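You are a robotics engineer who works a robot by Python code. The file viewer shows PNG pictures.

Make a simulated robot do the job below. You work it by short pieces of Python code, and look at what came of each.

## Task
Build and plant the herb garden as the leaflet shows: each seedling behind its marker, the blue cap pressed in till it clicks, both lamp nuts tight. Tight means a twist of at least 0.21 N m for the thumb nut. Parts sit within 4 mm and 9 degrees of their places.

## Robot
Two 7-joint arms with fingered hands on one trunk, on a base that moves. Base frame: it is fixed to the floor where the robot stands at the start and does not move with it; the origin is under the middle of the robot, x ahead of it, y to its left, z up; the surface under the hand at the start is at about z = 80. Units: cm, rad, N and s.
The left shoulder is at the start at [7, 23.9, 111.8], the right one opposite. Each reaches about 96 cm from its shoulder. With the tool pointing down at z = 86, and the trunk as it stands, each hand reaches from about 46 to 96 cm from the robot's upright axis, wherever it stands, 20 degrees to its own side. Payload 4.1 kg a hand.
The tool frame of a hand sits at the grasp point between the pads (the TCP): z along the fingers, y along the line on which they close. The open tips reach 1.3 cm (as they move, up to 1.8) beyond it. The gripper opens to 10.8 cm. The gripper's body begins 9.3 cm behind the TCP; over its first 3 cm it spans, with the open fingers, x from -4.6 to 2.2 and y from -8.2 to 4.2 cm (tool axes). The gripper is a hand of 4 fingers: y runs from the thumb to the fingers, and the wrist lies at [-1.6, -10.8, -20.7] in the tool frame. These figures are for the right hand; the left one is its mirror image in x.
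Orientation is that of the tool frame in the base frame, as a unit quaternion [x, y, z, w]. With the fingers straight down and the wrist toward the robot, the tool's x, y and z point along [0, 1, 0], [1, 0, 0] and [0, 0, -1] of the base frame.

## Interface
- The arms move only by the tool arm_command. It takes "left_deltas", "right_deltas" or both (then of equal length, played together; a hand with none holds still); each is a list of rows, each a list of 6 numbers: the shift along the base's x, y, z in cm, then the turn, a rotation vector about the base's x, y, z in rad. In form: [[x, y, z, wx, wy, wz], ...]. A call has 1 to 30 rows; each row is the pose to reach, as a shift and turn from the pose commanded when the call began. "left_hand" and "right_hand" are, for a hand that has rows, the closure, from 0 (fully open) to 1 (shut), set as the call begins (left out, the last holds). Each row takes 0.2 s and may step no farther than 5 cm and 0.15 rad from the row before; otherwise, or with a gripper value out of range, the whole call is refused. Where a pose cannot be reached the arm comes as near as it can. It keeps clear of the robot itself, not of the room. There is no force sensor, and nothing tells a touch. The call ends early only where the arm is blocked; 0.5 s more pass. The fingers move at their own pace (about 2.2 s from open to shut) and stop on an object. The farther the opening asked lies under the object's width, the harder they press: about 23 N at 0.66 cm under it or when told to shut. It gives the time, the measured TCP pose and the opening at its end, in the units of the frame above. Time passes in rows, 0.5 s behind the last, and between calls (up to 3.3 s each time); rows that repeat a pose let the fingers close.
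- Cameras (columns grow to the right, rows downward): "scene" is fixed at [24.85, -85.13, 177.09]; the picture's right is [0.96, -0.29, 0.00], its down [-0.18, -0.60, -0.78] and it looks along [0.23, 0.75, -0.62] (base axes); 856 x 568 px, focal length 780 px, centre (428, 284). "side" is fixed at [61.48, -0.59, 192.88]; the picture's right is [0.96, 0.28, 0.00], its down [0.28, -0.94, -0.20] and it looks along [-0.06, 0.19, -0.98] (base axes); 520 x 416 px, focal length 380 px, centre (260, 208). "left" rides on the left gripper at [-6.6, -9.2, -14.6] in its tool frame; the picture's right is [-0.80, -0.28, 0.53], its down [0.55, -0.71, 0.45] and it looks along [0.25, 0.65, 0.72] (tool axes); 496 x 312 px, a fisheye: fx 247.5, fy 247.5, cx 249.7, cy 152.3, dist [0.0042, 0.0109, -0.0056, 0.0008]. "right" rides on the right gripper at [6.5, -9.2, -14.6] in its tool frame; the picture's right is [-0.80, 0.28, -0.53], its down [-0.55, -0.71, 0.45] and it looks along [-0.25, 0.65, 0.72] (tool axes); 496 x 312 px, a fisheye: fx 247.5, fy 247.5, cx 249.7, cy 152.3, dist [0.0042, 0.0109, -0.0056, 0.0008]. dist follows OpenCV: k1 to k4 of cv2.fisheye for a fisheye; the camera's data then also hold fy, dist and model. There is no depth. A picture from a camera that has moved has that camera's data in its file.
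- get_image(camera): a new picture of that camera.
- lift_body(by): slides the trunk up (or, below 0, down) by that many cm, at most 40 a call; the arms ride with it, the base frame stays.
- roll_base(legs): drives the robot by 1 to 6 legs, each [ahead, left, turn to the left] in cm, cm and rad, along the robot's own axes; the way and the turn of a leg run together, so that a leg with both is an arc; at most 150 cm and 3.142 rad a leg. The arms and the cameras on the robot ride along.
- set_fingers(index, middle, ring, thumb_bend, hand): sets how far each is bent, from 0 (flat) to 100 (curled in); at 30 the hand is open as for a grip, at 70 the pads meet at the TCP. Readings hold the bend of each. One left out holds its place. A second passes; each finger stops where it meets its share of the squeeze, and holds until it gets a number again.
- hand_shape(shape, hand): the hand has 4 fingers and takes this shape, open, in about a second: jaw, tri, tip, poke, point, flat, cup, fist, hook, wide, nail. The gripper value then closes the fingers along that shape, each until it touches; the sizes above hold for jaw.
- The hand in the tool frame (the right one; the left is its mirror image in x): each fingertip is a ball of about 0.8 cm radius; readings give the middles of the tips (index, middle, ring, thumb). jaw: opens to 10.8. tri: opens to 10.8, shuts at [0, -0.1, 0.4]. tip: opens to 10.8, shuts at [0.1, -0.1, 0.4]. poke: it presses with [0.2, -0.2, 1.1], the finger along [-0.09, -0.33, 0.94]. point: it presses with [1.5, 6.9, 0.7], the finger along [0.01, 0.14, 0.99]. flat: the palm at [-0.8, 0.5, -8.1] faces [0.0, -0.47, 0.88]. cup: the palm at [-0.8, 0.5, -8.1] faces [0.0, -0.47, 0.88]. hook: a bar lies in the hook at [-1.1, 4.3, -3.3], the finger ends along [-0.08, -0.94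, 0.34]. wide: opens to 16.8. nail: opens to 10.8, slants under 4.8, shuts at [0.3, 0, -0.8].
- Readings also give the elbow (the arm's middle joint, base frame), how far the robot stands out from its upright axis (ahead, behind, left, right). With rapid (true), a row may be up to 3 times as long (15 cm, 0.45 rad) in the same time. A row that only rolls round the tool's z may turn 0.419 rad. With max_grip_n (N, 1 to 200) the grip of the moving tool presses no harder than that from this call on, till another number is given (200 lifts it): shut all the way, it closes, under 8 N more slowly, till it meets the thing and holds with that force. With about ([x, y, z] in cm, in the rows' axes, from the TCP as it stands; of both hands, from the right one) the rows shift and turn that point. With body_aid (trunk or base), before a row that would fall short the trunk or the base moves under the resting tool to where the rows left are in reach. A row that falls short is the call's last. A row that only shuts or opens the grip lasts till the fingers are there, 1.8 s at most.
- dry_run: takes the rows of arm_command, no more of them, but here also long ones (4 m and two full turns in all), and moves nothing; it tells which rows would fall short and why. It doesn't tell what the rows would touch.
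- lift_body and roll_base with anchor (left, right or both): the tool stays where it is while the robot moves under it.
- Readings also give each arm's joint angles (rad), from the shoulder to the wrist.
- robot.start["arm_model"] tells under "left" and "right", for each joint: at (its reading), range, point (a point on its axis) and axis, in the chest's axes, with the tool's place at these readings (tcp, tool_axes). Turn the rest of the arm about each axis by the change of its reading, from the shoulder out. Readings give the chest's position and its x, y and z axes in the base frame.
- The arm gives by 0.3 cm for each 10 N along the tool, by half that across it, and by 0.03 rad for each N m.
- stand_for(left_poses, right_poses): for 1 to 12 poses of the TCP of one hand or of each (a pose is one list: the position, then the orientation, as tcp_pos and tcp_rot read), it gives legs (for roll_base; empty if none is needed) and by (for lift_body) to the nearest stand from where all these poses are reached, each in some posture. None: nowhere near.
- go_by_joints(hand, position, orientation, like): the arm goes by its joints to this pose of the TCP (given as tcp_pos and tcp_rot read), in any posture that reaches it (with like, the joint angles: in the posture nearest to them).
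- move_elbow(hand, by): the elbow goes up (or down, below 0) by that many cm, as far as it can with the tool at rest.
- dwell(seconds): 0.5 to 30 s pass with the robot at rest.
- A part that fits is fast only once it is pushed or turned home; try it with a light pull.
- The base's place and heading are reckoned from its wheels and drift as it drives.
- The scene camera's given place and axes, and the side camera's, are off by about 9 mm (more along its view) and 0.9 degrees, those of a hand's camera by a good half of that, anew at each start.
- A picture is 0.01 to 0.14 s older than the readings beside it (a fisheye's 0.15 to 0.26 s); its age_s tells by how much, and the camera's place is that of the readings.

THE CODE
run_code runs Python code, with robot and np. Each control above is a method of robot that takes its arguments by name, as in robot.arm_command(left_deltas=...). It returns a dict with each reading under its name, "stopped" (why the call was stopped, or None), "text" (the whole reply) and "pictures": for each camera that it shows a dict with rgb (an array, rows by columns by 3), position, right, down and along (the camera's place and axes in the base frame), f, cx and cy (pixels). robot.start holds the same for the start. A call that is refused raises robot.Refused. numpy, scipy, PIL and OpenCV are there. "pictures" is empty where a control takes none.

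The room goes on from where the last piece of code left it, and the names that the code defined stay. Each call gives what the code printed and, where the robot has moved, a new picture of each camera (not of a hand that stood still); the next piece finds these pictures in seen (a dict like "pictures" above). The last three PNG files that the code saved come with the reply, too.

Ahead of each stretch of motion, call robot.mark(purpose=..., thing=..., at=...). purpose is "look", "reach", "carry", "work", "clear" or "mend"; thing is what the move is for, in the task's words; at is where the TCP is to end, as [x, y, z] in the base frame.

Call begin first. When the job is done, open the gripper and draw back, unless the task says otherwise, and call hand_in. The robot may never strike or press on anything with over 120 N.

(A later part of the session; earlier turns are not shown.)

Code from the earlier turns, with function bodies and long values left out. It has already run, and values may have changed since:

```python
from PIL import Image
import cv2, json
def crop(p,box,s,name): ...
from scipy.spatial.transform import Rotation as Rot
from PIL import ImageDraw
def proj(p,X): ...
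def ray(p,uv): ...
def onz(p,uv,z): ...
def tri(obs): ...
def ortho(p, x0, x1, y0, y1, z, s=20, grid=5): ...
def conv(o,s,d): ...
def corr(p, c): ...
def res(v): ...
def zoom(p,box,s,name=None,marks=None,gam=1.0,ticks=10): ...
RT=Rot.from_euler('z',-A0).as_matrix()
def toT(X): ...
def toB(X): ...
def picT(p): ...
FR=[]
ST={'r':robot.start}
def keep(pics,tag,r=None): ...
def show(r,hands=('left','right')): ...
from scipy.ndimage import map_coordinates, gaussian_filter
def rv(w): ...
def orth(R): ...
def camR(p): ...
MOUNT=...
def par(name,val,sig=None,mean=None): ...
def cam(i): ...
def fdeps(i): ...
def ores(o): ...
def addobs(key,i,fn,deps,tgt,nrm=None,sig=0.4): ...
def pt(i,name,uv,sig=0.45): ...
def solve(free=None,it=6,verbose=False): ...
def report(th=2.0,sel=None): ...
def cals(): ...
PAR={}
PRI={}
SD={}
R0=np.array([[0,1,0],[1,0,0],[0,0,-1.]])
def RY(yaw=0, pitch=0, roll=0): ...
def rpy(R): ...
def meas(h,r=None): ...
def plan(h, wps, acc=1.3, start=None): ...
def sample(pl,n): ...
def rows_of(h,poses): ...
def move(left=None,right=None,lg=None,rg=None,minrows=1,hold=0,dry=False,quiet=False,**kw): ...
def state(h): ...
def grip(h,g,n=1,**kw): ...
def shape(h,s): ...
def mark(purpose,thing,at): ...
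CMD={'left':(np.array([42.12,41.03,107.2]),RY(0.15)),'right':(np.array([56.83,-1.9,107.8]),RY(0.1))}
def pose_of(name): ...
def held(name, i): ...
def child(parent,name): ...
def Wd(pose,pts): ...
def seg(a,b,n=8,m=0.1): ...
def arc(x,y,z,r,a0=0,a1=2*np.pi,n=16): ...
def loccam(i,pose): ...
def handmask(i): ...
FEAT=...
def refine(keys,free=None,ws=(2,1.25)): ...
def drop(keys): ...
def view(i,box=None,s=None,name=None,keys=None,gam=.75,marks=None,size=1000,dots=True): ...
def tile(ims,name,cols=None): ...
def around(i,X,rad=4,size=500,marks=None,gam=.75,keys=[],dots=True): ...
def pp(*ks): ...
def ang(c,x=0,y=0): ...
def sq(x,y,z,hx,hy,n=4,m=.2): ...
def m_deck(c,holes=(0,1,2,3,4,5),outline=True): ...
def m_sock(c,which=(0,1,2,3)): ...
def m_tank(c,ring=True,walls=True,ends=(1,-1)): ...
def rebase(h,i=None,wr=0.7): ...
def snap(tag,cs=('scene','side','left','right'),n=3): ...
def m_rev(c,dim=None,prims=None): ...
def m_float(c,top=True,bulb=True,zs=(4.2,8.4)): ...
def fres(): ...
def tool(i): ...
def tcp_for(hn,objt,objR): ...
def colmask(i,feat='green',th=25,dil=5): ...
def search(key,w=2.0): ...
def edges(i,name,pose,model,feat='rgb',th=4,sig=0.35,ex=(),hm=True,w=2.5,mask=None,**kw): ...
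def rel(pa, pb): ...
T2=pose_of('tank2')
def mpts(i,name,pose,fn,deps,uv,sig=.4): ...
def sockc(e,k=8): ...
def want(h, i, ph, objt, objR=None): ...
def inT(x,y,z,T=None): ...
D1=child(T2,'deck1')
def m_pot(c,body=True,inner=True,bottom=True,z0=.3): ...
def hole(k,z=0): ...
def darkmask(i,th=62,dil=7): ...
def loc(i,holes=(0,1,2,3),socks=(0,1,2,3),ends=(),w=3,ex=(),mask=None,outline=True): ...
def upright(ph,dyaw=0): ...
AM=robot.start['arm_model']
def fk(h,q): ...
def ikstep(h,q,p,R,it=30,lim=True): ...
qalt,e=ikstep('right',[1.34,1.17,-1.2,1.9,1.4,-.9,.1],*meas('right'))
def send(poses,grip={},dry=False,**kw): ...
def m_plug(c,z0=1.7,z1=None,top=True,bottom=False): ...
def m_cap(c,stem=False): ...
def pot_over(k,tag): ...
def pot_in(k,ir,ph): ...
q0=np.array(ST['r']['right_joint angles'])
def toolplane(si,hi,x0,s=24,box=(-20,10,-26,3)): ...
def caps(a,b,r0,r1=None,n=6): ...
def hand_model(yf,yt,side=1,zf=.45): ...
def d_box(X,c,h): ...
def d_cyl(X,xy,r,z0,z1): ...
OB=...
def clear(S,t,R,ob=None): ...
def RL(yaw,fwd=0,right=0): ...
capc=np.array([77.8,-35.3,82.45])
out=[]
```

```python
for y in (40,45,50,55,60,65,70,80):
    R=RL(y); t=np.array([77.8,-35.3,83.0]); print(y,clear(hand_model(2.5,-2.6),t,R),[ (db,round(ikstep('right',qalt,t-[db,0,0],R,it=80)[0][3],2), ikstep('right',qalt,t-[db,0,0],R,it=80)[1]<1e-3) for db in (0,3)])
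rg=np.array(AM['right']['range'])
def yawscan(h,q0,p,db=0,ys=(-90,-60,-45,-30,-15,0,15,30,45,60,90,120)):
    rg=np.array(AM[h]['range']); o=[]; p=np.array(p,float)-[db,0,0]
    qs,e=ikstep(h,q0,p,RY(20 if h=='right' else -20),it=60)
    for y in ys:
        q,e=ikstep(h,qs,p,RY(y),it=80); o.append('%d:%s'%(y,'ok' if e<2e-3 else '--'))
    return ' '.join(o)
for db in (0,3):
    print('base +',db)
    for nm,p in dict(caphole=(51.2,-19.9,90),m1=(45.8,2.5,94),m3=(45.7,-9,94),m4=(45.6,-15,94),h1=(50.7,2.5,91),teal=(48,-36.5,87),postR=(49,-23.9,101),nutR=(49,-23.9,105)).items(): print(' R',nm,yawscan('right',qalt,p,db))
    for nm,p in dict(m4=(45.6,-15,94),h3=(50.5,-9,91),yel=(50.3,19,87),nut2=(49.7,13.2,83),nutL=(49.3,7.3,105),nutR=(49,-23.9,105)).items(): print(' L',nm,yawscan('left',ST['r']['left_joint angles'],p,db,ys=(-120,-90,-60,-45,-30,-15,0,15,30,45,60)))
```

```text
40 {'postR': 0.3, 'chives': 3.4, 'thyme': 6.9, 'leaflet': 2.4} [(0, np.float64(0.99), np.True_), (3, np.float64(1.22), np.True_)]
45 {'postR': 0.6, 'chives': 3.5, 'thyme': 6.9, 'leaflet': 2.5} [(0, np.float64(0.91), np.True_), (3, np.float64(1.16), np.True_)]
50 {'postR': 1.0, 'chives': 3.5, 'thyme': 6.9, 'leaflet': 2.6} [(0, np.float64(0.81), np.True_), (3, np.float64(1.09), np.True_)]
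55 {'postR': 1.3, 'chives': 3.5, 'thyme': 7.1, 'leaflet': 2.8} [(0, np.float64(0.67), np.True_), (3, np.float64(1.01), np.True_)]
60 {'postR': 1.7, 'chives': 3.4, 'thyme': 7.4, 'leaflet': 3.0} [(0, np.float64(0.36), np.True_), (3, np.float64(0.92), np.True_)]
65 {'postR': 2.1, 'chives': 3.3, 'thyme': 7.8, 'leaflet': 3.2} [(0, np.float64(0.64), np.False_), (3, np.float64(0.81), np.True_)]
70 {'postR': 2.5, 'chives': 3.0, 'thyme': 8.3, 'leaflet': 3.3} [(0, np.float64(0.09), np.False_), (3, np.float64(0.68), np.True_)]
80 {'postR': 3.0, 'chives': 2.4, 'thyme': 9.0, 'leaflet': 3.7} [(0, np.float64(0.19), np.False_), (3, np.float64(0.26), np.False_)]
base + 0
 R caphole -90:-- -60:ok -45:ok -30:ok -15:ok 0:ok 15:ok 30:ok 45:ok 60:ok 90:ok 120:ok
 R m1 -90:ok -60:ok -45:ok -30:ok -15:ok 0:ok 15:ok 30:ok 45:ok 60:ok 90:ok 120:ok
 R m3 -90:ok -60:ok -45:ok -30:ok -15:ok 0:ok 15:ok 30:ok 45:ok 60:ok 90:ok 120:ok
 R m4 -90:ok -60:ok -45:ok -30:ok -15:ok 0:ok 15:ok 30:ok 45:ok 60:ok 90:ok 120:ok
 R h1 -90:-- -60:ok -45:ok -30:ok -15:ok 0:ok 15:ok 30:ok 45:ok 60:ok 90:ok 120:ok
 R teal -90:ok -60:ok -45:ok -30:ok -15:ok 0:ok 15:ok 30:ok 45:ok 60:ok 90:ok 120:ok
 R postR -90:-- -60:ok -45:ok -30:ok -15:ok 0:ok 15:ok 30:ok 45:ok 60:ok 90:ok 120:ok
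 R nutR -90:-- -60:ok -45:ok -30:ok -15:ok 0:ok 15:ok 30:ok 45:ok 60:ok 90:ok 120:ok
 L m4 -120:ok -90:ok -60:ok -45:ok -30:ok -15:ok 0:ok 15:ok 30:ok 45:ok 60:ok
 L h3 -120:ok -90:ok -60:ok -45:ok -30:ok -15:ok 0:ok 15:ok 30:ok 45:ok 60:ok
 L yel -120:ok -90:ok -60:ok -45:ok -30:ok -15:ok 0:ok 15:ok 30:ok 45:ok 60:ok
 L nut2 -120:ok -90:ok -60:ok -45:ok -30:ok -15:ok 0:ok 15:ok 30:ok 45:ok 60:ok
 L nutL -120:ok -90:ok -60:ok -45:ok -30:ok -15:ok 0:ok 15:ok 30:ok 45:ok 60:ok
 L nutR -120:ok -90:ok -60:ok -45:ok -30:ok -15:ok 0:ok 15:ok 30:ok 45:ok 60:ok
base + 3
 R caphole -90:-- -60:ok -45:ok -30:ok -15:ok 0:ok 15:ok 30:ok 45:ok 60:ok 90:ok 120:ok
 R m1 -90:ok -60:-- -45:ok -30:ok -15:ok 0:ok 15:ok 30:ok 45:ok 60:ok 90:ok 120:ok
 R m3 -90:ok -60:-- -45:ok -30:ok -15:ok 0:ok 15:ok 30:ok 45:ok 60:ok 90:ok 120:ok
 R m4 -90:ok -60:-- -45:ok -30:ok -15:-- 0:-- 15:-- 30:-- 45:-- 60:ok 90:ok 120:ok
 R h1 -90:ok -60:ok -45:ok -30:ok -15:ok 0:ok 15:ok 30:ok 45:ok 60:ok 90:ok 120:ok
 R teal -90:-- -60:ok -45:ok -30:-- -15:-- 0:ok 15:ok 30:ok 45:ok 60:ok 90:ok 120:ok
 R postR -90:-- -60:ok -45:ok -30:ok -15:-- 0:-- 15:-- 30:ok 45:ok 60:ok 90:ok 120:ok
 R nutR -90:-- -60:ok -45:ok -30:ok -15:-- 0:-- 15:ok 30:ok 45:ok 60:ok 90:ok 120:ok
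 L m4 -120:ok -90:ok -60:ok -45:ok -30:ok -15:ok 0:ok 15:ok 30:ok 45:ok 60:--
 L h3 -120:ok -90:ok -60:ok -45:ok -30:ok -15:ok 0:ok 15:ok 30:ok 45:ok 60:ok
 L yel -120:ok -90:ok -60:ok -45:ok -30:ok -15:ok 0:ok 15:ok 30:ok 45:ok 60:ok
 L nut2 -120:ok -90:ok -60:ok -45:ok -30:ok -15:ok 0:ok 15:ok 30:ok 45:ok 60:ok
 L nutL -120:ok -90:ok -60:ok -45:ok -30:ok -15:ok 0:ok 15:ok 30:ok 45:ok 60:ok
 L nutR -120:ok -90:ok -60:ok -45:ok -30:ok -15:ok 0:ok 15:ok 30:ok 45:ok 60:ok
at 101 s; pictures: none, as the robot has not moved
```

```python
def joints_to(h,p,R,like):
    r=robot.go_by_joints(hand=h,position=toB(p).tolist(),orientation=Rot.from_matrix(RT.T@R).as_quat().tolist(),like=[float(x) for x in like])
    ST['r']=r; CMD[h]=(np.array(p,float),R); state(h); print(r[h+'_joint angles'],r['stopped']); return r
p=np.array([60,-30,107.]); q1,e=ikstep('right',qalt,p,RY(45),it=100)
mark('reach','blue cap',p)
try:
    r=joints_to('right',p,RY(45),q1); print(r['text'])
except robot.Refused as ex: print('refused',ex)
```

```text
right at [ 60.09 -30.1  107.04] rpy [ 0.02 -0.11 45.13] err [ 0.09 -0.1   0.04] [ 0.09 -0.06  0.13] open 5.38 bend [50.0, 50.0, 95.0, 49.0] t 106.4
[1.429, 1.295, -1.056, 1.904, 1.698, -1.089, 0.185] None
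time: 106.4
left_tcp_pos: [46.15, 38.11, 98.91]
left_tcp_rot: [0.799, 0.601, -0.002, 0.001]
left_opening: 5.42
left_shape: tri
left_bend: [50.0, 50.0, 95.0, 51.0]
left_fingertips: [[-0.95, 3.43, 0.63], [0.88, 3.33, 0.52], [2.71, -0.79, -5.94], [0.33, -3.44, 0.3]]
left_joint angles: [1.281, 1.312, -1.11, 2.075, 1.445, -0.967, 0.422]
left_elbow: [3.44, 53.84, 117.99]
right_tcp_pos: [67.14, -3.06, 107.04]
right_tcp_rot: [0.181, 0.983, 0.001, 0.0]
right_opening: 5.38
right_shape: tri
right_bend: [50.0, 50.0, 95.0, 49.0]
right_fingertips: [[0.9, 3.42, 0.4], [-1.0, 3.48, 0.39], [-2.66, -0.78, -5.94], [-0.27, -3.47, 0.23]]
right_joint angles: [1.429, 1.295, -1.056, 1.904, 1.698, -1.089, 0.185]
right_elbow: [48.47, -43.79, 121.1]
trunk travel left (down, up): [-62.9, 31.1]
robot x, y, heading: [-3.0, -8.53, 0.421]
stands out: [72.3, 28.9, 61.8, 60.3]
chest position: [-2.18, -8.22, 112.01]
chest axes: [[0.9131, 0.4078, -0.0042], [-0.4078, 0.9131, 0.0], [0.0038, 0.0017, 1.0]]
at 106 s; pictures: scene, right, side
```

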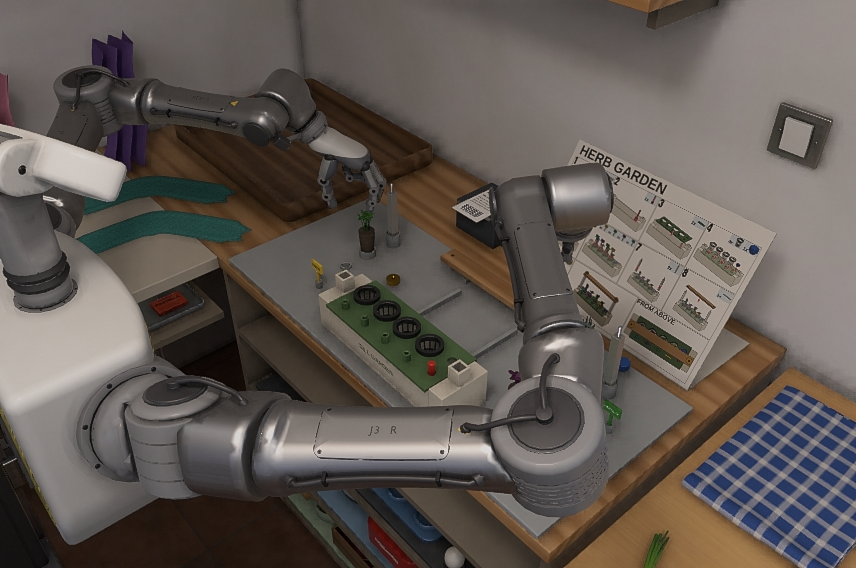

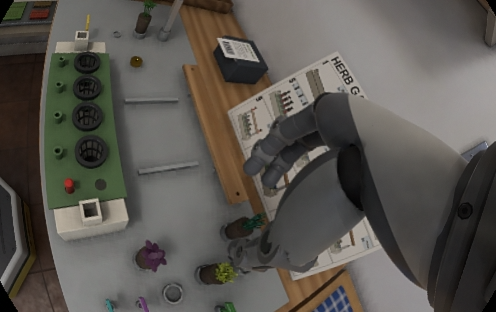

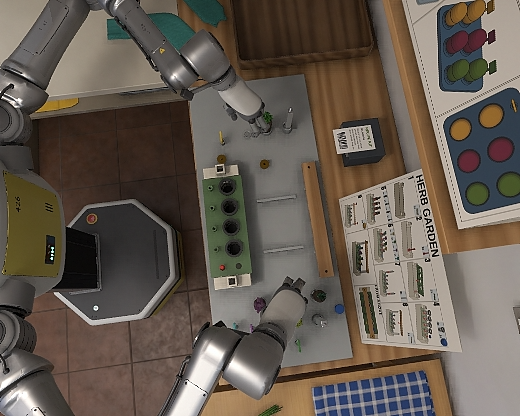

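```python
def pathclear(h,wps,S,ob=None):
    ps=sample(plan(h,wps),60); cs=[clear(S,p,R,ob) for p,R in ps]; return {k:min(c[k] for c in cs) for k in cs[0]}
CMD['right']=meas('right')
w=[((77.85,-35.3,100.5),54,3.5,3),((77.85,-35.3,86.5),54,2.2)]
print(pathclear('right',w+[((77.85,-35.3,83),54)],hand_model(2.6,-2.6)))
move(right=w+[((77.85,-35.3,83),54)],dry=True)
mark('reach','blue cap',(77.8,-35.3,83))
move(right=w,rg=.66)
ids=snap('over_cap',('right','scene','side')); i=ids['right']
view(i,(100,60,400,312),4,'a.png',marks=[Wd(pose_of('cap0'),np.concatenate(m_cap(loccam(i,pose_of('cap0')))[0]()))],gam=.65)
```

```text
{'postR': 1.3, 'chives': 3.6, 'thyme': 7.1, 'leaflet': 2.7}
15 rows: every row is in reach
right fingertips at the last pose, as now bent (base frame): [[85.1, 3.0, 82.6], [87.1, 2.7, 82.6], [87.8, -1.9, 89.0], [84.9, -4.0, 82.7]]
14 rows
right at [ 77.72 -35.33  86.47] rpy [-0.02  0.23 53.6 ] err [-0.13 -0.03 -0.03] [-0.2   0.11 -0.4 ] open 3.73 bend [57.0, 56.0, 95.0, 56.0] t 110.2
over_cap {'right': 88, 'scene': 89, 'side': 90}
at 110 s; pictures: scene, right, side, a.png
```

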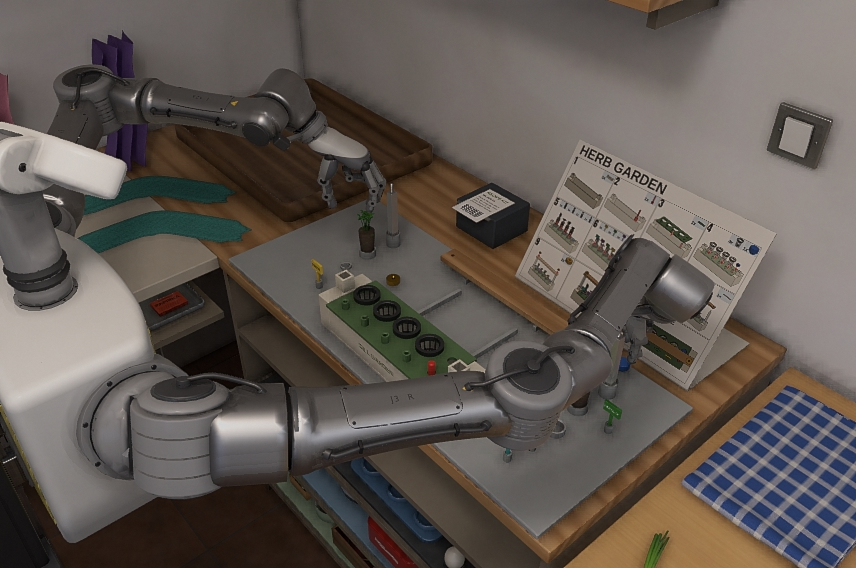

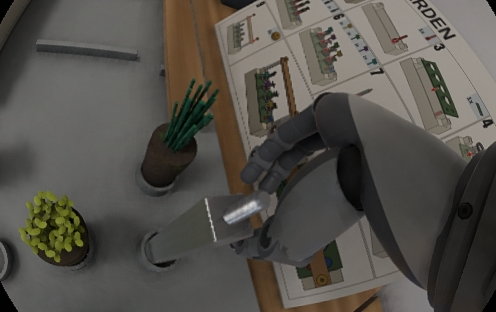

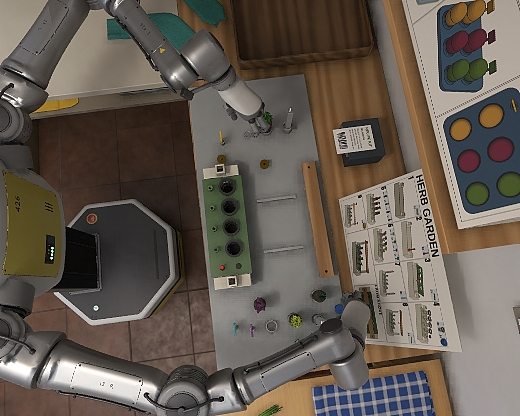

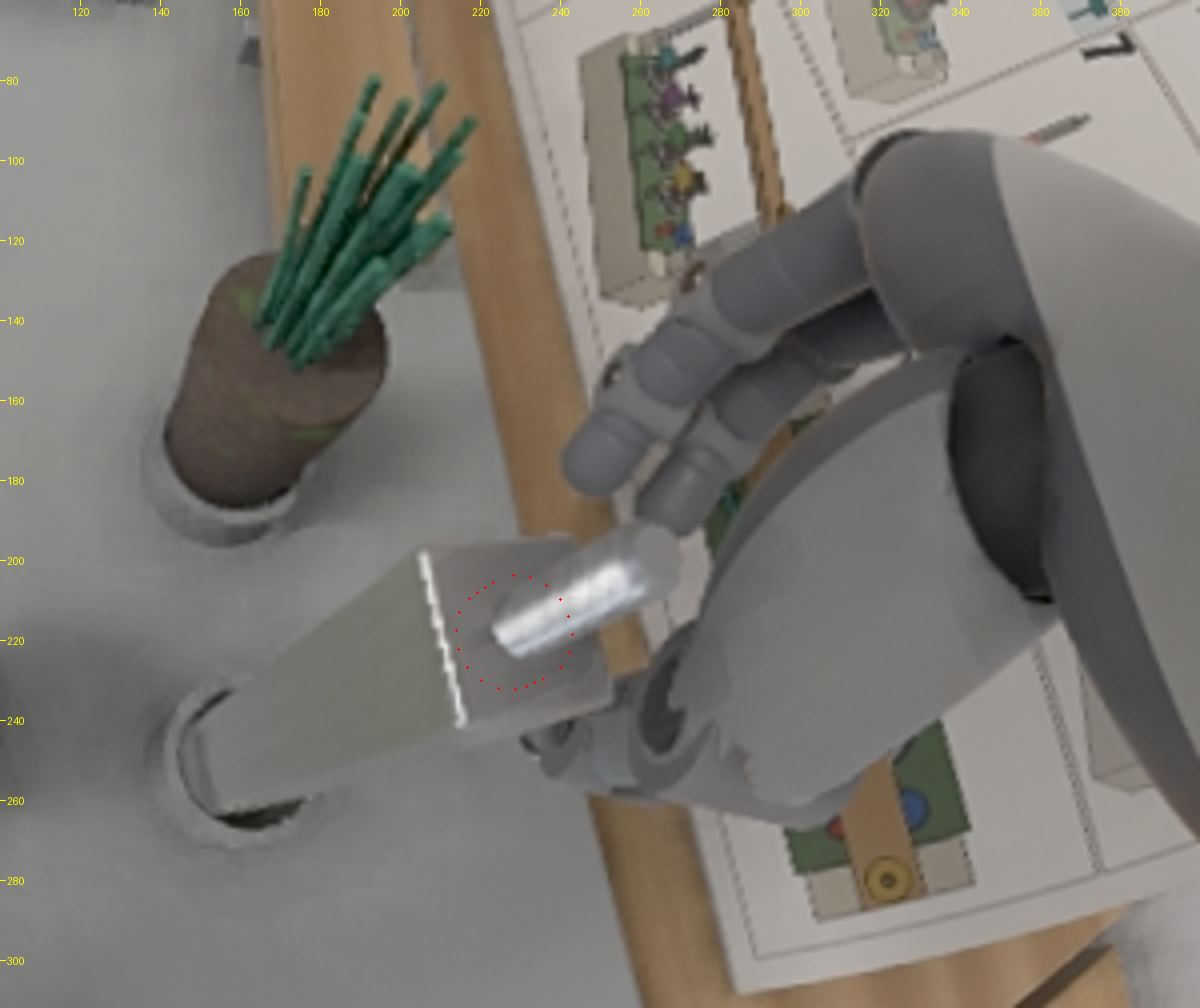

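```python
def m_post(c,z0=4,z1=None,top=True,stud=True,bottom=False,n=8):
    a0=PAR['qdim'][0]; C=[(1,1),(-1,1),(-1,-1),(1,-1)]; an=np.array([np.arctan2(y*a0-c[1],x*a0-c[0]) for x,y in C]); m=np.arctan2(-c[1],-c[0]); an=(an-m+np.pi)%(2*np.pi)-np.pi
    sil=[C[an.argmin()],C[an.argmax()]]
    fs,_=m_rev(c,'qdim',lambda d:[('side',d[1]+.7,d[2],d[3]-.25,d[2],4),('far',d[3]-.03,d[2]-.03,4,1.2)])
    def f():
        a,Hb,rs,Ht=PAR['qdim']; o=[seg((x*a,y*a,z0),(x*a,y*a,z1 or Hb-.2),n,.04) for x,y in sil]
        if top: o+=sq(0,0,Hb,a,a,4,.12)
        if stud: o+=fs()
        if bottom:
            for ax in (0,1):
                if abs(c[ax])>a0+1:
                    s=np.sign(c[ax]); o.append(seg((s*a,-a,0),(s*a,a,0),4,.15) if ax==0 else seg((-a,s*a,0),(a,s*a,0),4,.15))
        return o
    return f,['qdim']
par('qdim',[.78,12.7,.3,14.6],[.1,.5,.05,.5]); par('qR',[71.2,-37.25,81.3,0,0,0],[1,1,.03,.03,.03,.1]); QR=pose_of('qR')
def postc(): a,Hb=PAR['qdim'][:2]; return [[-a,a,Hb],[-a,-a,Hb],[a,-a,Hb],[a,a,Hb]]
mpts(88,'pc',QR,postc,['qdim'],[(205.3,197.5),(215.5,242),(253.5,237),(242.5,193.5)],.7)
mpts(80,'pc',QR,postc,['qdim'],[(159.5,117.3),(194,138),(208,112.5),(177,93)],.7)
mpts(88,'pt',QR,lambda:[[0,0,PAR['qdim'][3]]],['qdim'],[(262,201.3)],1); mpts(80,'pt',QR,lambda:[[0,0,PAR['qdim'][3]]],['qdim'],[(206.5,79.5)],1)
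k88=[edges(88,n,pose_of(n),m_plug,feat='brown',w=4,th=5,top=(n=='chives'),z0=2.2,z1=5.8) for n in ('chives',)]+[edges(80,'chives',pose_of('chives'),m_plug,feat='brown',w=4,th=5,top=True,z0=2.2,z1=5.8)]
pt(88,'lfBR',(283.7,308.2),1); pt(4,'lfBR',(688,390)); pt(7,'lfBR',(362,343)); pt(80,'lfBR',(245,155.5),1)
fr=['qR','qdim','f88','f80','lfBR']; print(solve(fr)); pp(*fr)
kq=[edges(i,'qR',QR,m_post,w=2.5,th=3,hm=False,top=(i in(80,88)),stud=(i in(80,88))) for i in (80,88,4,25,42,62,75) if i not in (75,)]
print(refine(kq+k88,fr+['chives'])); pp(*fr); print(tool(88)[0])
tile([around(i,PAR['qR'][:3]+[0,0,9 if i in(80,88) else 7],6 if i in(80,88) else 9,450,keys=kq+k88) for i in (80,88,4,25,42,62)],'a.png',3)
```

```text
1.2536340072126437
qR [ 71.08 -37.26  81.3    0.41   0.28   0.84] sd [0.25 0.14 0.03 0.63 1.04 0.6 ]
qdim [ 0.76 12.74  0.3  14.71] sd [0.02 0.14 0.05 0.11]
f88 [ 0.17 -0.01 -0.   -0.04 -0.01  0.03] sd [0.02 0.03 0.06 0.11 0.11 0.12]
f80 [ 0.01 -0.08 -0.06 -0.03 -0.04 -0.07] sd [0.01 0.01 0.02 0.09 0.11 0.06]
lfBR [ 82.94 -45.5   80.24] sd [0.11 0.06 0.14]
1.1107230607994507
qR [ 71.02 -37.38  81.3   -0.15   0.32   0.01] sd [0.04 0.02 0.03 0.09 0.21 0.27]
qdim [ 0.78 12.79  0.3  14.77] sd [0.   0.05 0.01 0.05]
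f88 [ 0.17  0.01  0.    0.08 -0.08 -0.06] sd [0.02 0.02 0.04 0.08 0.1  0.1 ]
f80 [ 0.01 -0.08 -0.06 -0.05  0.03 -0.04] sd [0.01 0.01 0.02 0.07 0.1  0.07]
lfBR [ 82.94 -45.5   80.23] sd [0.11 0.06 0.14]
[ 77.86 -35.25  86.45]
at 110 s; pictures: a.png
```

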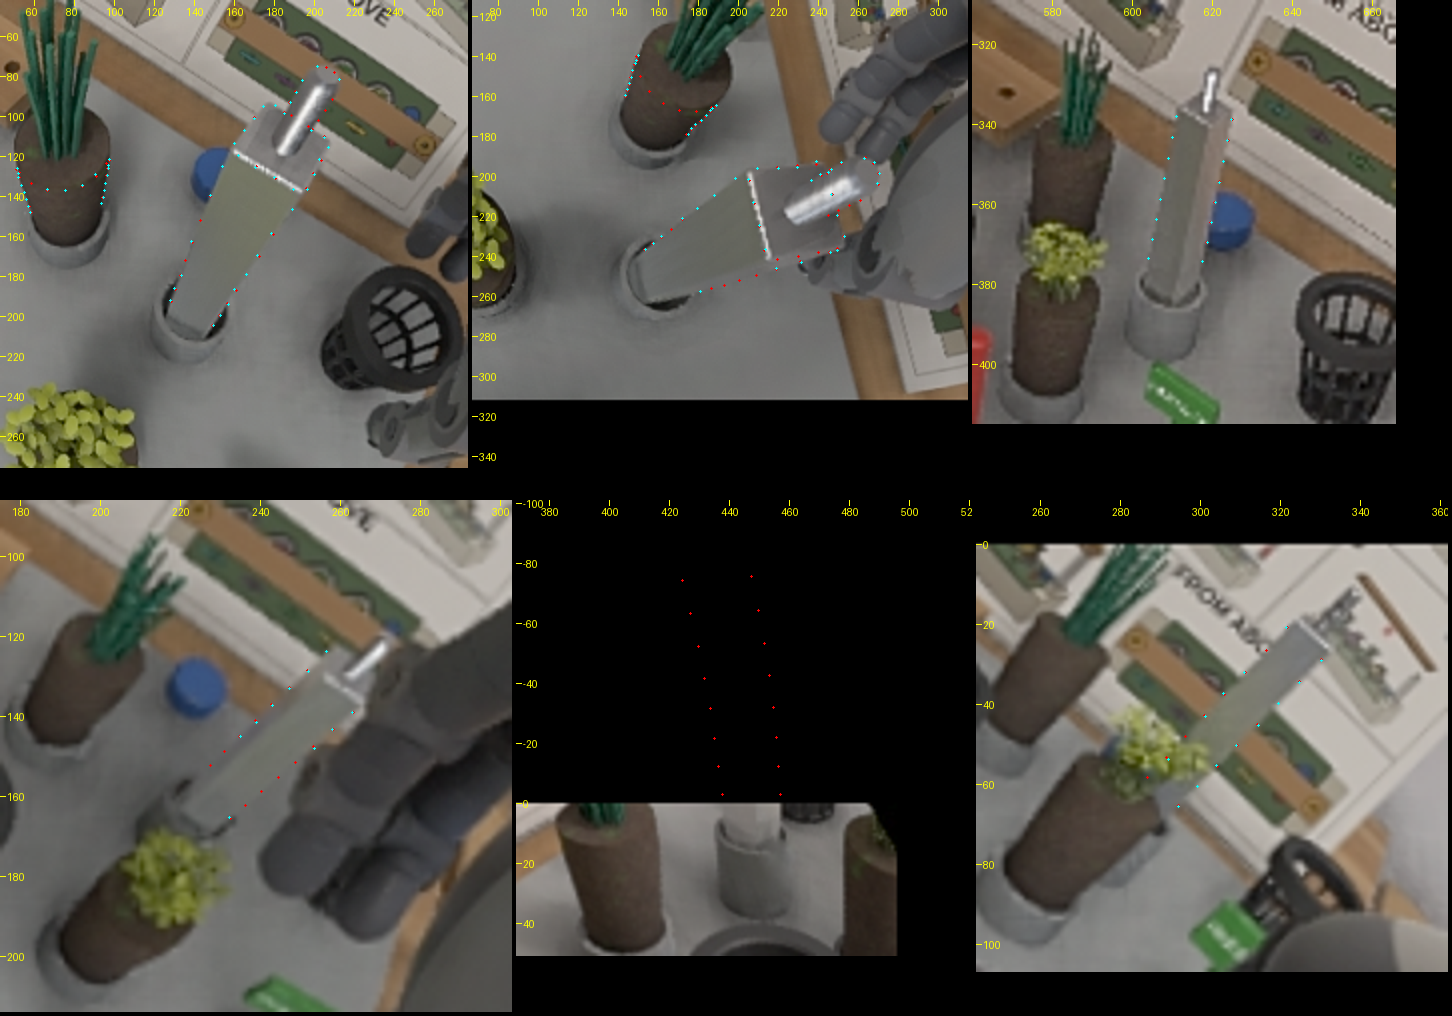

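```python
c=CMD['right'][0]
move(right=[(c+[0,0,-3.5],None,1.0)])
ids=snap('at_cap',('right','scene')); i=ids['right']
grip('right',1,max_grip_n=12)
ids2=snap('cap_grip',('right','scene'))
capm=lambda i:[Wd(pose_of('cap0'),np.concatenate(m_cap(loccam(i,pose_of('cap0')))[0]()))]
tile([around(q[c_],(77.8,-35.3,82.5),5,550,marks=capm(q[c_]),gam=.6) for q in (ids,ids2) for c_ in('right','scene')],'a.png',2)
```

```text
5 rows
right at [ 77.85 -35.14  83.03] rpy [-0.02  0.23 53.71] err [-0.    0.16  0.03] [-0.2   0.11 -0.29] open 3.73 bend [57.0, 56.0, 95.0, 56.0] t 111.8
at_cap {'right': 91, 'scene': 92}
right at [ 77.81 -35.18  83.01] rpy [-0.01  0.11 53.6 ] err [-0.04  0.12  0.01] [-0.1   0.06 -0.4 ] open 2.13 bend [64.0, 65.0, 96.0, 61.0] t 113.1
  tips [[0.91, 1.59, 0.43], [-0.93, 1.54, 0.38], [-2.7, -0.71, -6.18], [-0.1, -1.95, 0.41]]
cap_grip {'right': 93, 'scene': 94}
at 113 s; pictures: scene, right, side, a.png
```

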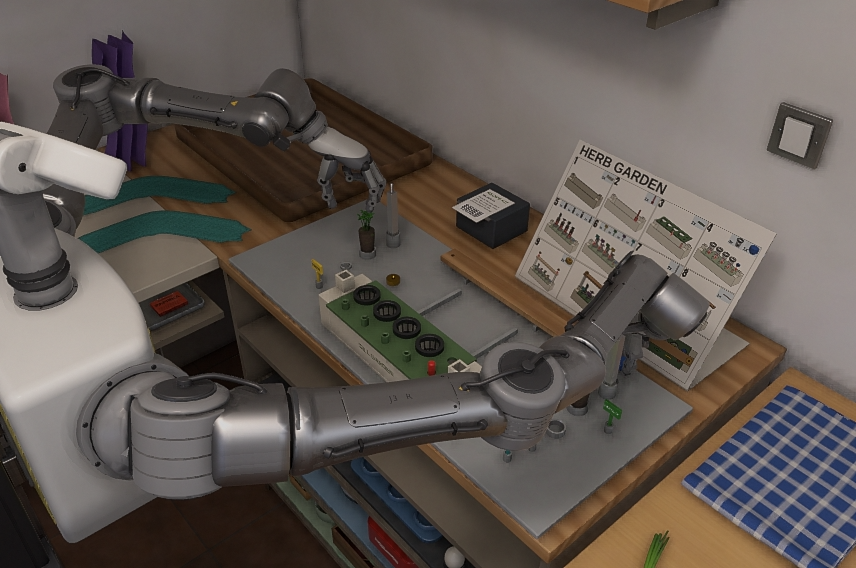

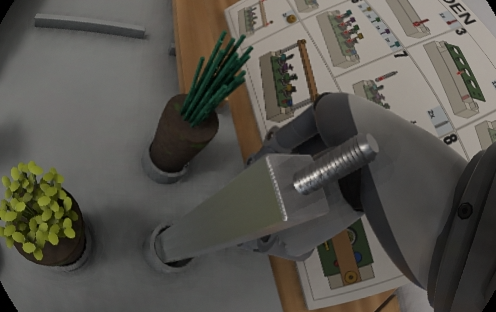

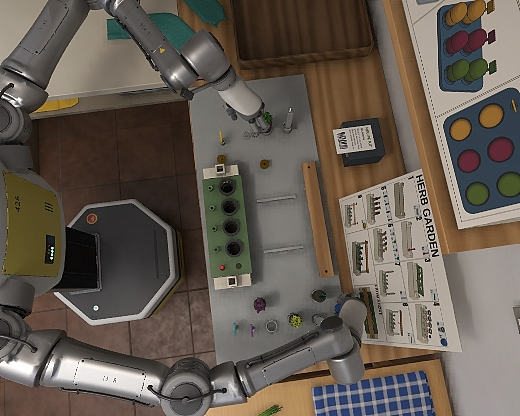

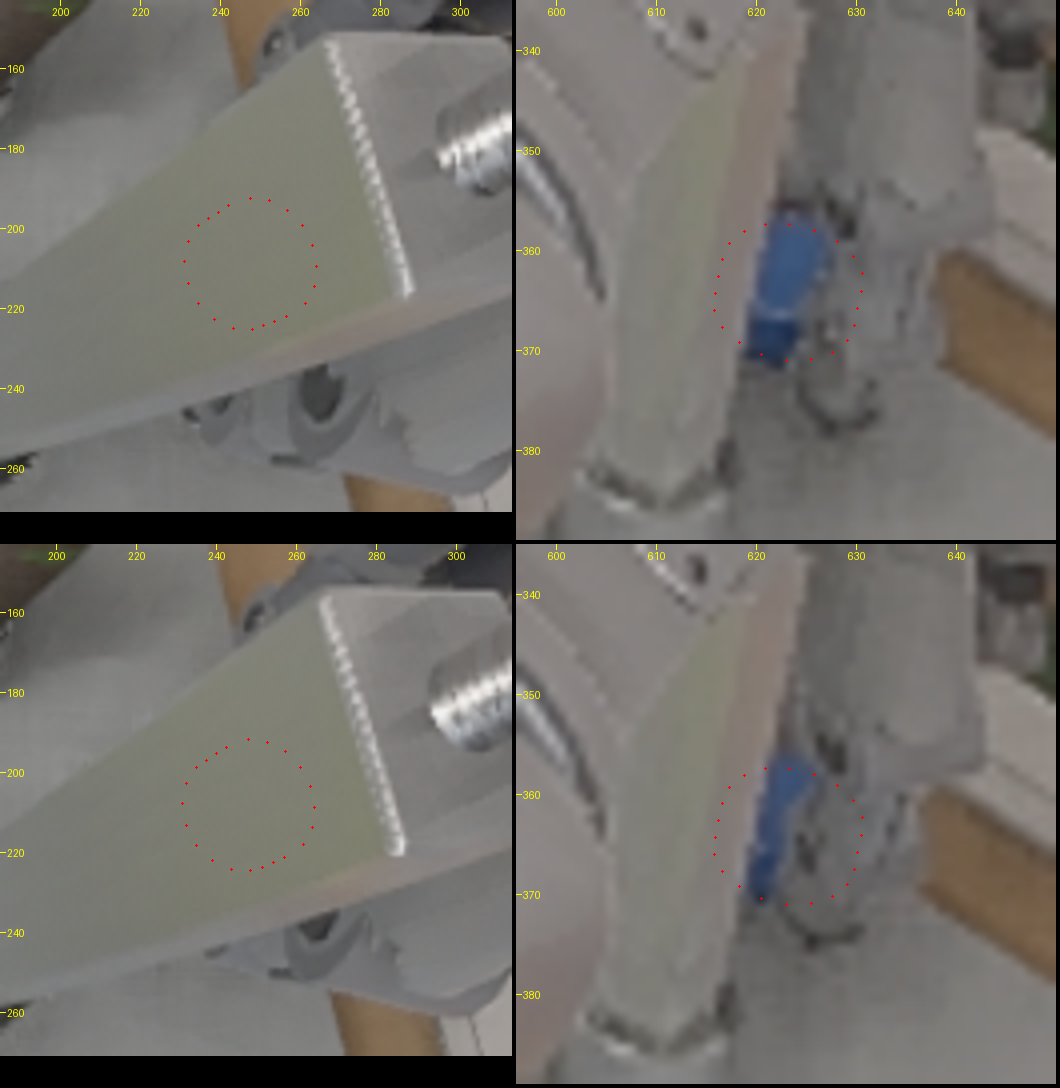

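```python
c=CMD['right'][0]; d=PAR['ddim']; hc=Wd(D1,[d[11],d[12],0]); print(hc)
mark('carry','blue cap',hc+[0,0,1.3])
tg=hc+[.1,0,3.1]
move(right=[((*c[:2],101.5),None,2.5,2.5),((*tg[:2],99),-15,4.2,4),(tg,-15,2)])
ids=snap('cap_over'); ir=ids['right']
loc(ir,holes=(4,),ex=[(225,185,275,230)],mask=darkmask(ir))
tile([around(ids[q],hc+[0,0,1.5],4,550,gam=.65) for q in ('right','scene','left')],'a.png')
```

```text
[ 51.15 -19.92  88.35]
22 rows
right at [ 51.25 -19.77  91.31] rpy [  0.     0.   -14.99] err [-0.    0.15 -0.14] [-0.   -0.    0.01] open 1.87 bend [64.0, 65.0, 100.0, 62.0] t 118.7
cap_over {'scene': 95, 'side': 96, 'left': 97, 'right': 98}
loc 98 right rms 1.21 tool [ 51.15 -19.74  91.25] corr [-0.07  0.02 -0.05] sd [0.02 0.01 0.03]
at 119 s; pictures: scene, right, side, a.png
```

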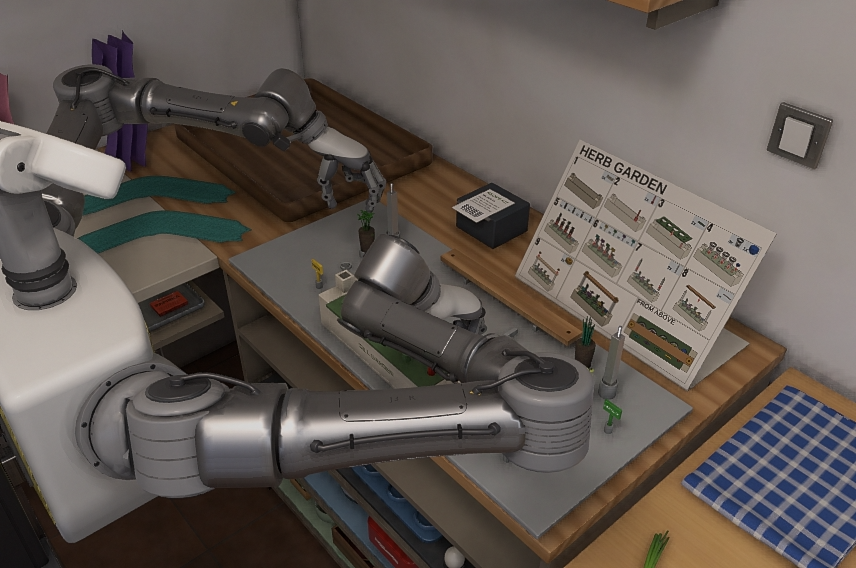

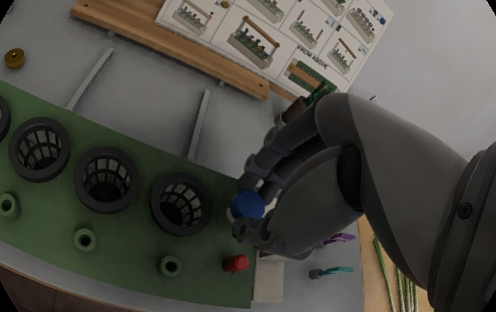

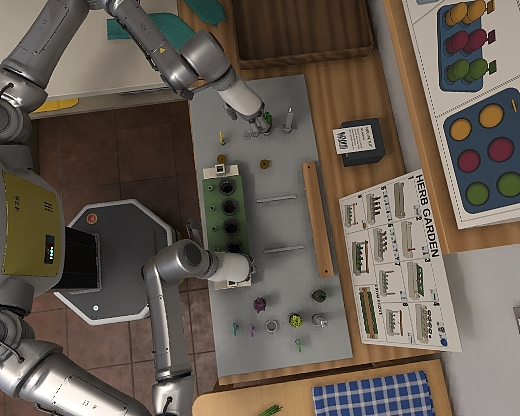

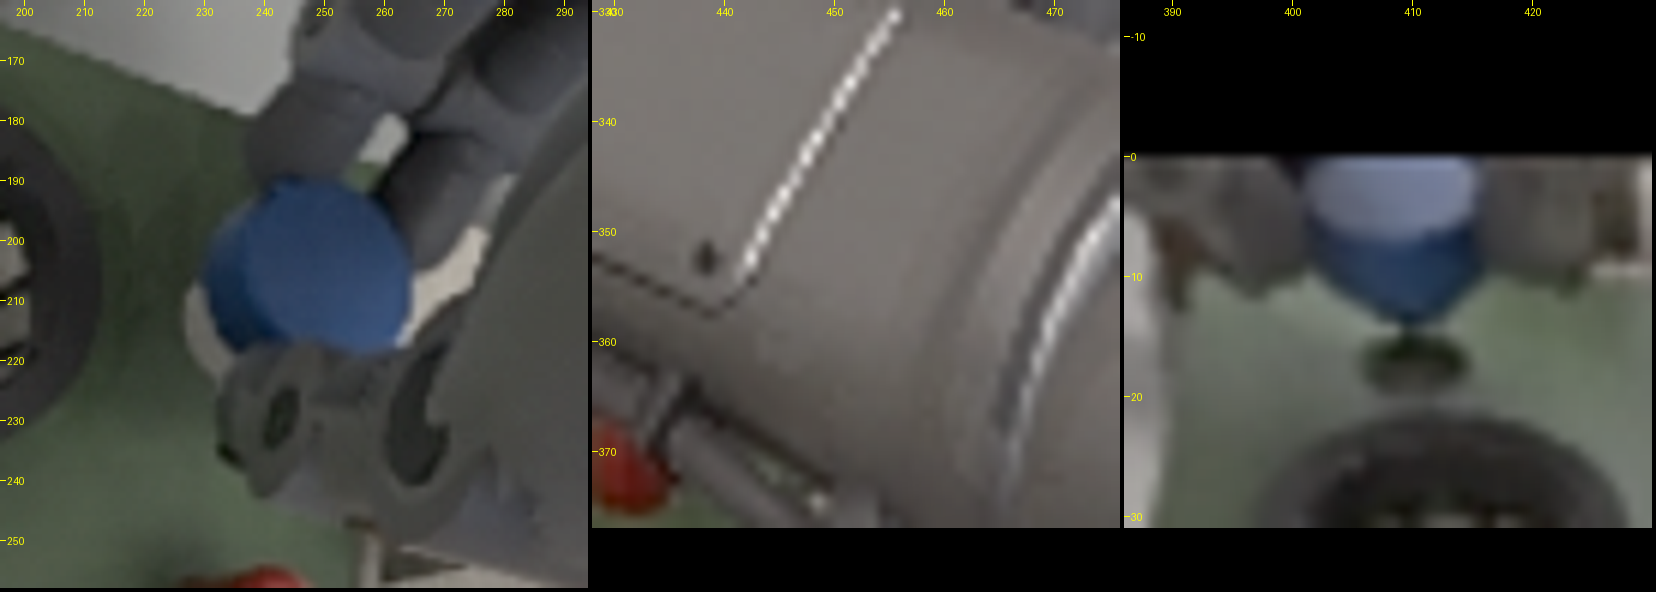

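```python
il=ids['left']
def m_cap(c,far=True,inner=True,plug=False,hn=1.45):
    def pr(d):
        H,r,h,rs=d; o=[('side',H-h,r,H,r,3),('near',H-h,r,10,hn)]
        if far: o+=[('far',H,r,12)]
        if inner: o+=[('near',H,r-.03,10)]
        if plug: o+=[('near',0,rs-.1,4,.7)]
        return o
    return m_rev(c,'cdim',pr)
loc(il,holes=(4,),ends=(1,),mask=darkmask(il),ex=[(380,0,435,14)])
par('hc1',[-.1,-.05,-1.8,0,0,0],[.5,.5,.3,.08,.08,.001]); ph=held('hc1',ir)
ks=[edges(ir,'hc',ph,m_cap,feat='blue',w=3,th=4,hm=False,ex=[(230,215,270,240)]),edges(il,'hc',ph,m_cap,feat='lin',w=1.5,th=4,hm=False,far=False,plug=True,sig=.5)]
print(refine(ks,['hc1','cdim'],ws=(2,1.5))); pp('hc1','cdim'); print('off',ph()[0]-hc,ph()[1][:,2])
hm_=Wd(D1,arc(d[11],d[12],0,d[13],n=24))
tile([around(q,hc+[0,0,1.5],2.5,650,gam=.6,keys=ks,marks=[(hm_,(255,255,0))]) for q in (ir,il)],'a.png')
view(ir,(0,60,300,312),3,'b.png',gam=.6)
```

```text
loc 97 left rms 0.78 tool [57.81 16.08 98.92] corr [ 0.09 -0.01  0.03] sd [0.02 0.02 0.05]
1.1075629764686168
hc1 [-0.15  0.15 -1.5  -2.57 -2.78  0.  ] sd [0.04 0.02 0.04 1.15 1.14 0.06]
cdim [1.59 1.21 1.05 1.02] sd [0.02 0.01 0.03 0.08]
off [-0.11  0.36  1.41] [-0.03  0.06  1.  ]
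at 119 s; pictures: a.png, b.png
```

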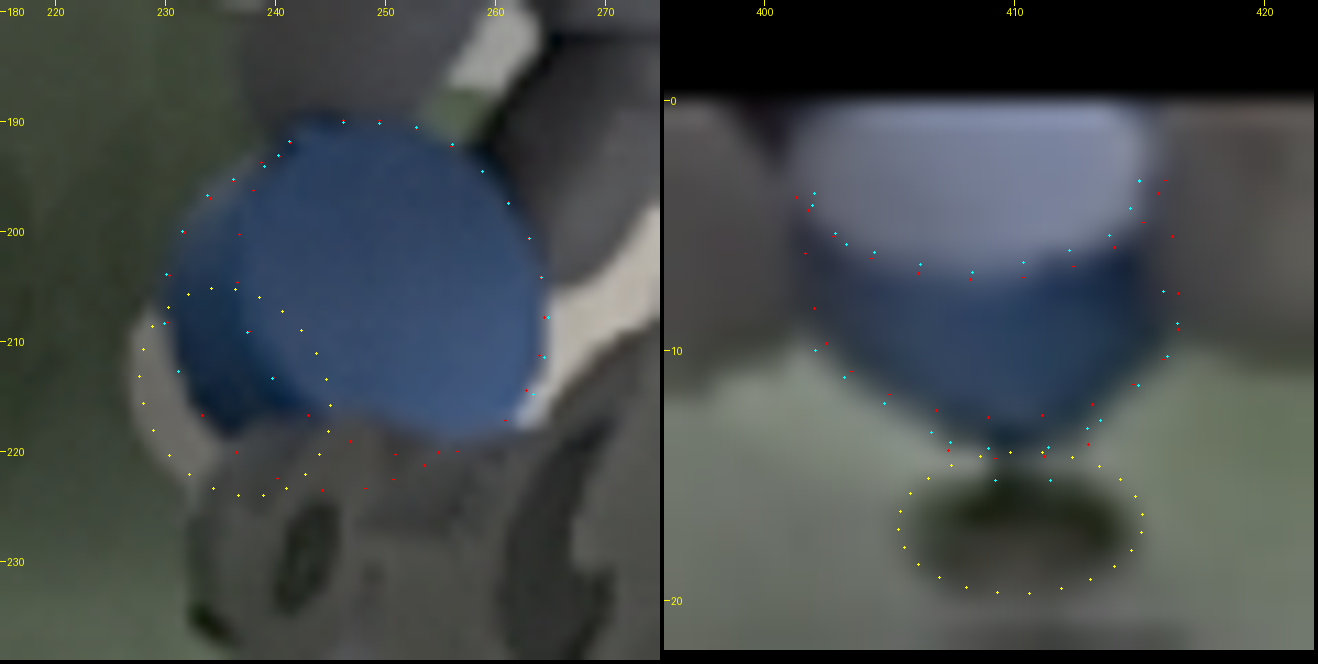

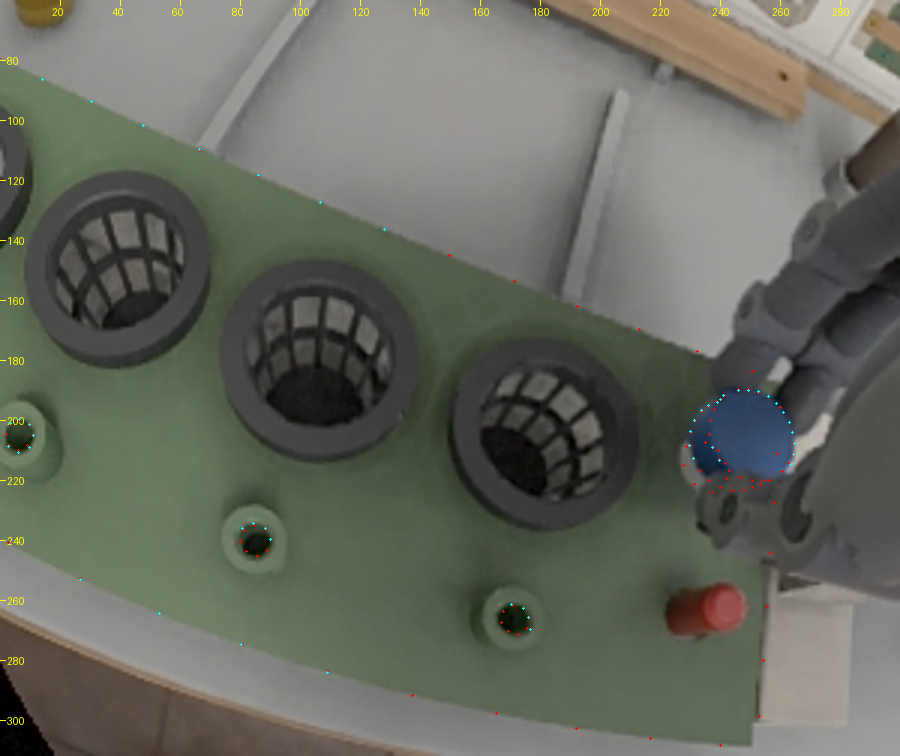

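```python
def darkmask(i,th=62,dil=5):
    a=gaussian_filter(FR[i]['rgb'].astype('f4'),(.7,.7,0)); g=FEAT['green'](a)[...,0]/(a.mean(2)+5)
    return cv2.dilate(((a.mean(2)<th)&(g<.25)).astype('u1'),np.ones((dil,dil)))
def m_sock(c,which=(0,1,2,3),outer=True):
    AA={k:ang(c,PAR['ddim'][7],PAR['ddim'][4]-k*PAR['ddim'][5]) for k in which}
    def f():
        d=PAR['ddim']; return [arc(d[7],d[4]-k*d[5],d[8],d[10],n=10) for k in which]
    return f,['ddim']
def loc(i,holes=(),socks=(0,1,2,3),ends=(),w=3,ex=(),mask=None,outline=True,th=7):
    k=[edges(i,'deck',D1,m_deck,feat='green',w=w,holes=holes,ex=ex,mask=mask,th=th,outline=outline)]
    refine(k,['f%d'%i],ws=(w*.7,))
    if socks: k.append(edges(i,'sock',D1,m_sock,w=1.75,which=socks,ex=ex,th=3,sig=.3))
    if ends: k.append(edges(i,'tank',T2,m_tank,ring=False,w=1.5,ends=ends,walls=False,mask=colmask(i,th=14),ex=ex))
    e=refine(k,['f%d'%i],ws=(1.5,1.0)); print('loc',i,FR[i]['cam'],'rms %.2f'%e,'tool',tool(i)[0],'corr',PAR['f%d'%i][:3],'sd',SD['f%d'%i][:3]); return k
loc(ir,holes=(4,),ends=(-1,),ex=[(230,185,275,230),(250,200,300,262)],mask=darkmask(ir))
print(ST['r']['right_fingertips'])
PRI['hc1']=(np.array([-.12,.03,-1.75,0,0,0]),np.array([.07,.07,.1,.03,.03,.001])); PAR['hc1'][:]=PRI['hc1'][0]; PAR['cdim'][3]=.8
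drop([(il,'hc')]); ks=[(ir,'hc')]; search(ks[0],3)
print(refine(ks,['hc1'],ws=(2,1.5))); pp('hc1'); print('off',ph()[0]-hc,ph()[1][:,2])
cm=Wd(ph,np.concatenate(m_cap(loccam(il,ph),plug=True)[0]()))
tile([around(ir,hc+[0,0,1.5],2.5,650,gam=.6,keys=ks,marks=[(hm_,(255,255,0))]),around(il,hc+[0,0,1.5],2.5,650,gam=.6,marks=[(hm_,(255,255,0)),cm])],'a.png')
view(ir,(0,160,300,312),4,'b.png',gam=.6)
```

```text
loc 98 right rms 1.28 tool [ 51.15 -19.75  91.3 ] corr [-0.07  0.01 -0.01] sd [0.01 0.01 0.02]
[[1.02, 1.58, 0.47], [-0.88, 1.48, 0.35], [-2.69, -0.33, -7.06], [-0.1, -1.95, 0.41]]
0.8829832872299505
hc1 [-0.12  0.12 -1.55 -2.69 -2.85  0.  ] sd [0.04 0.03 0.06 0.97 0.98 0.06]
off [-0.09  0.31  1.4 ] [-0.03  0.06  1.  ]
at 119 s; pictures: a.png, b.png
```

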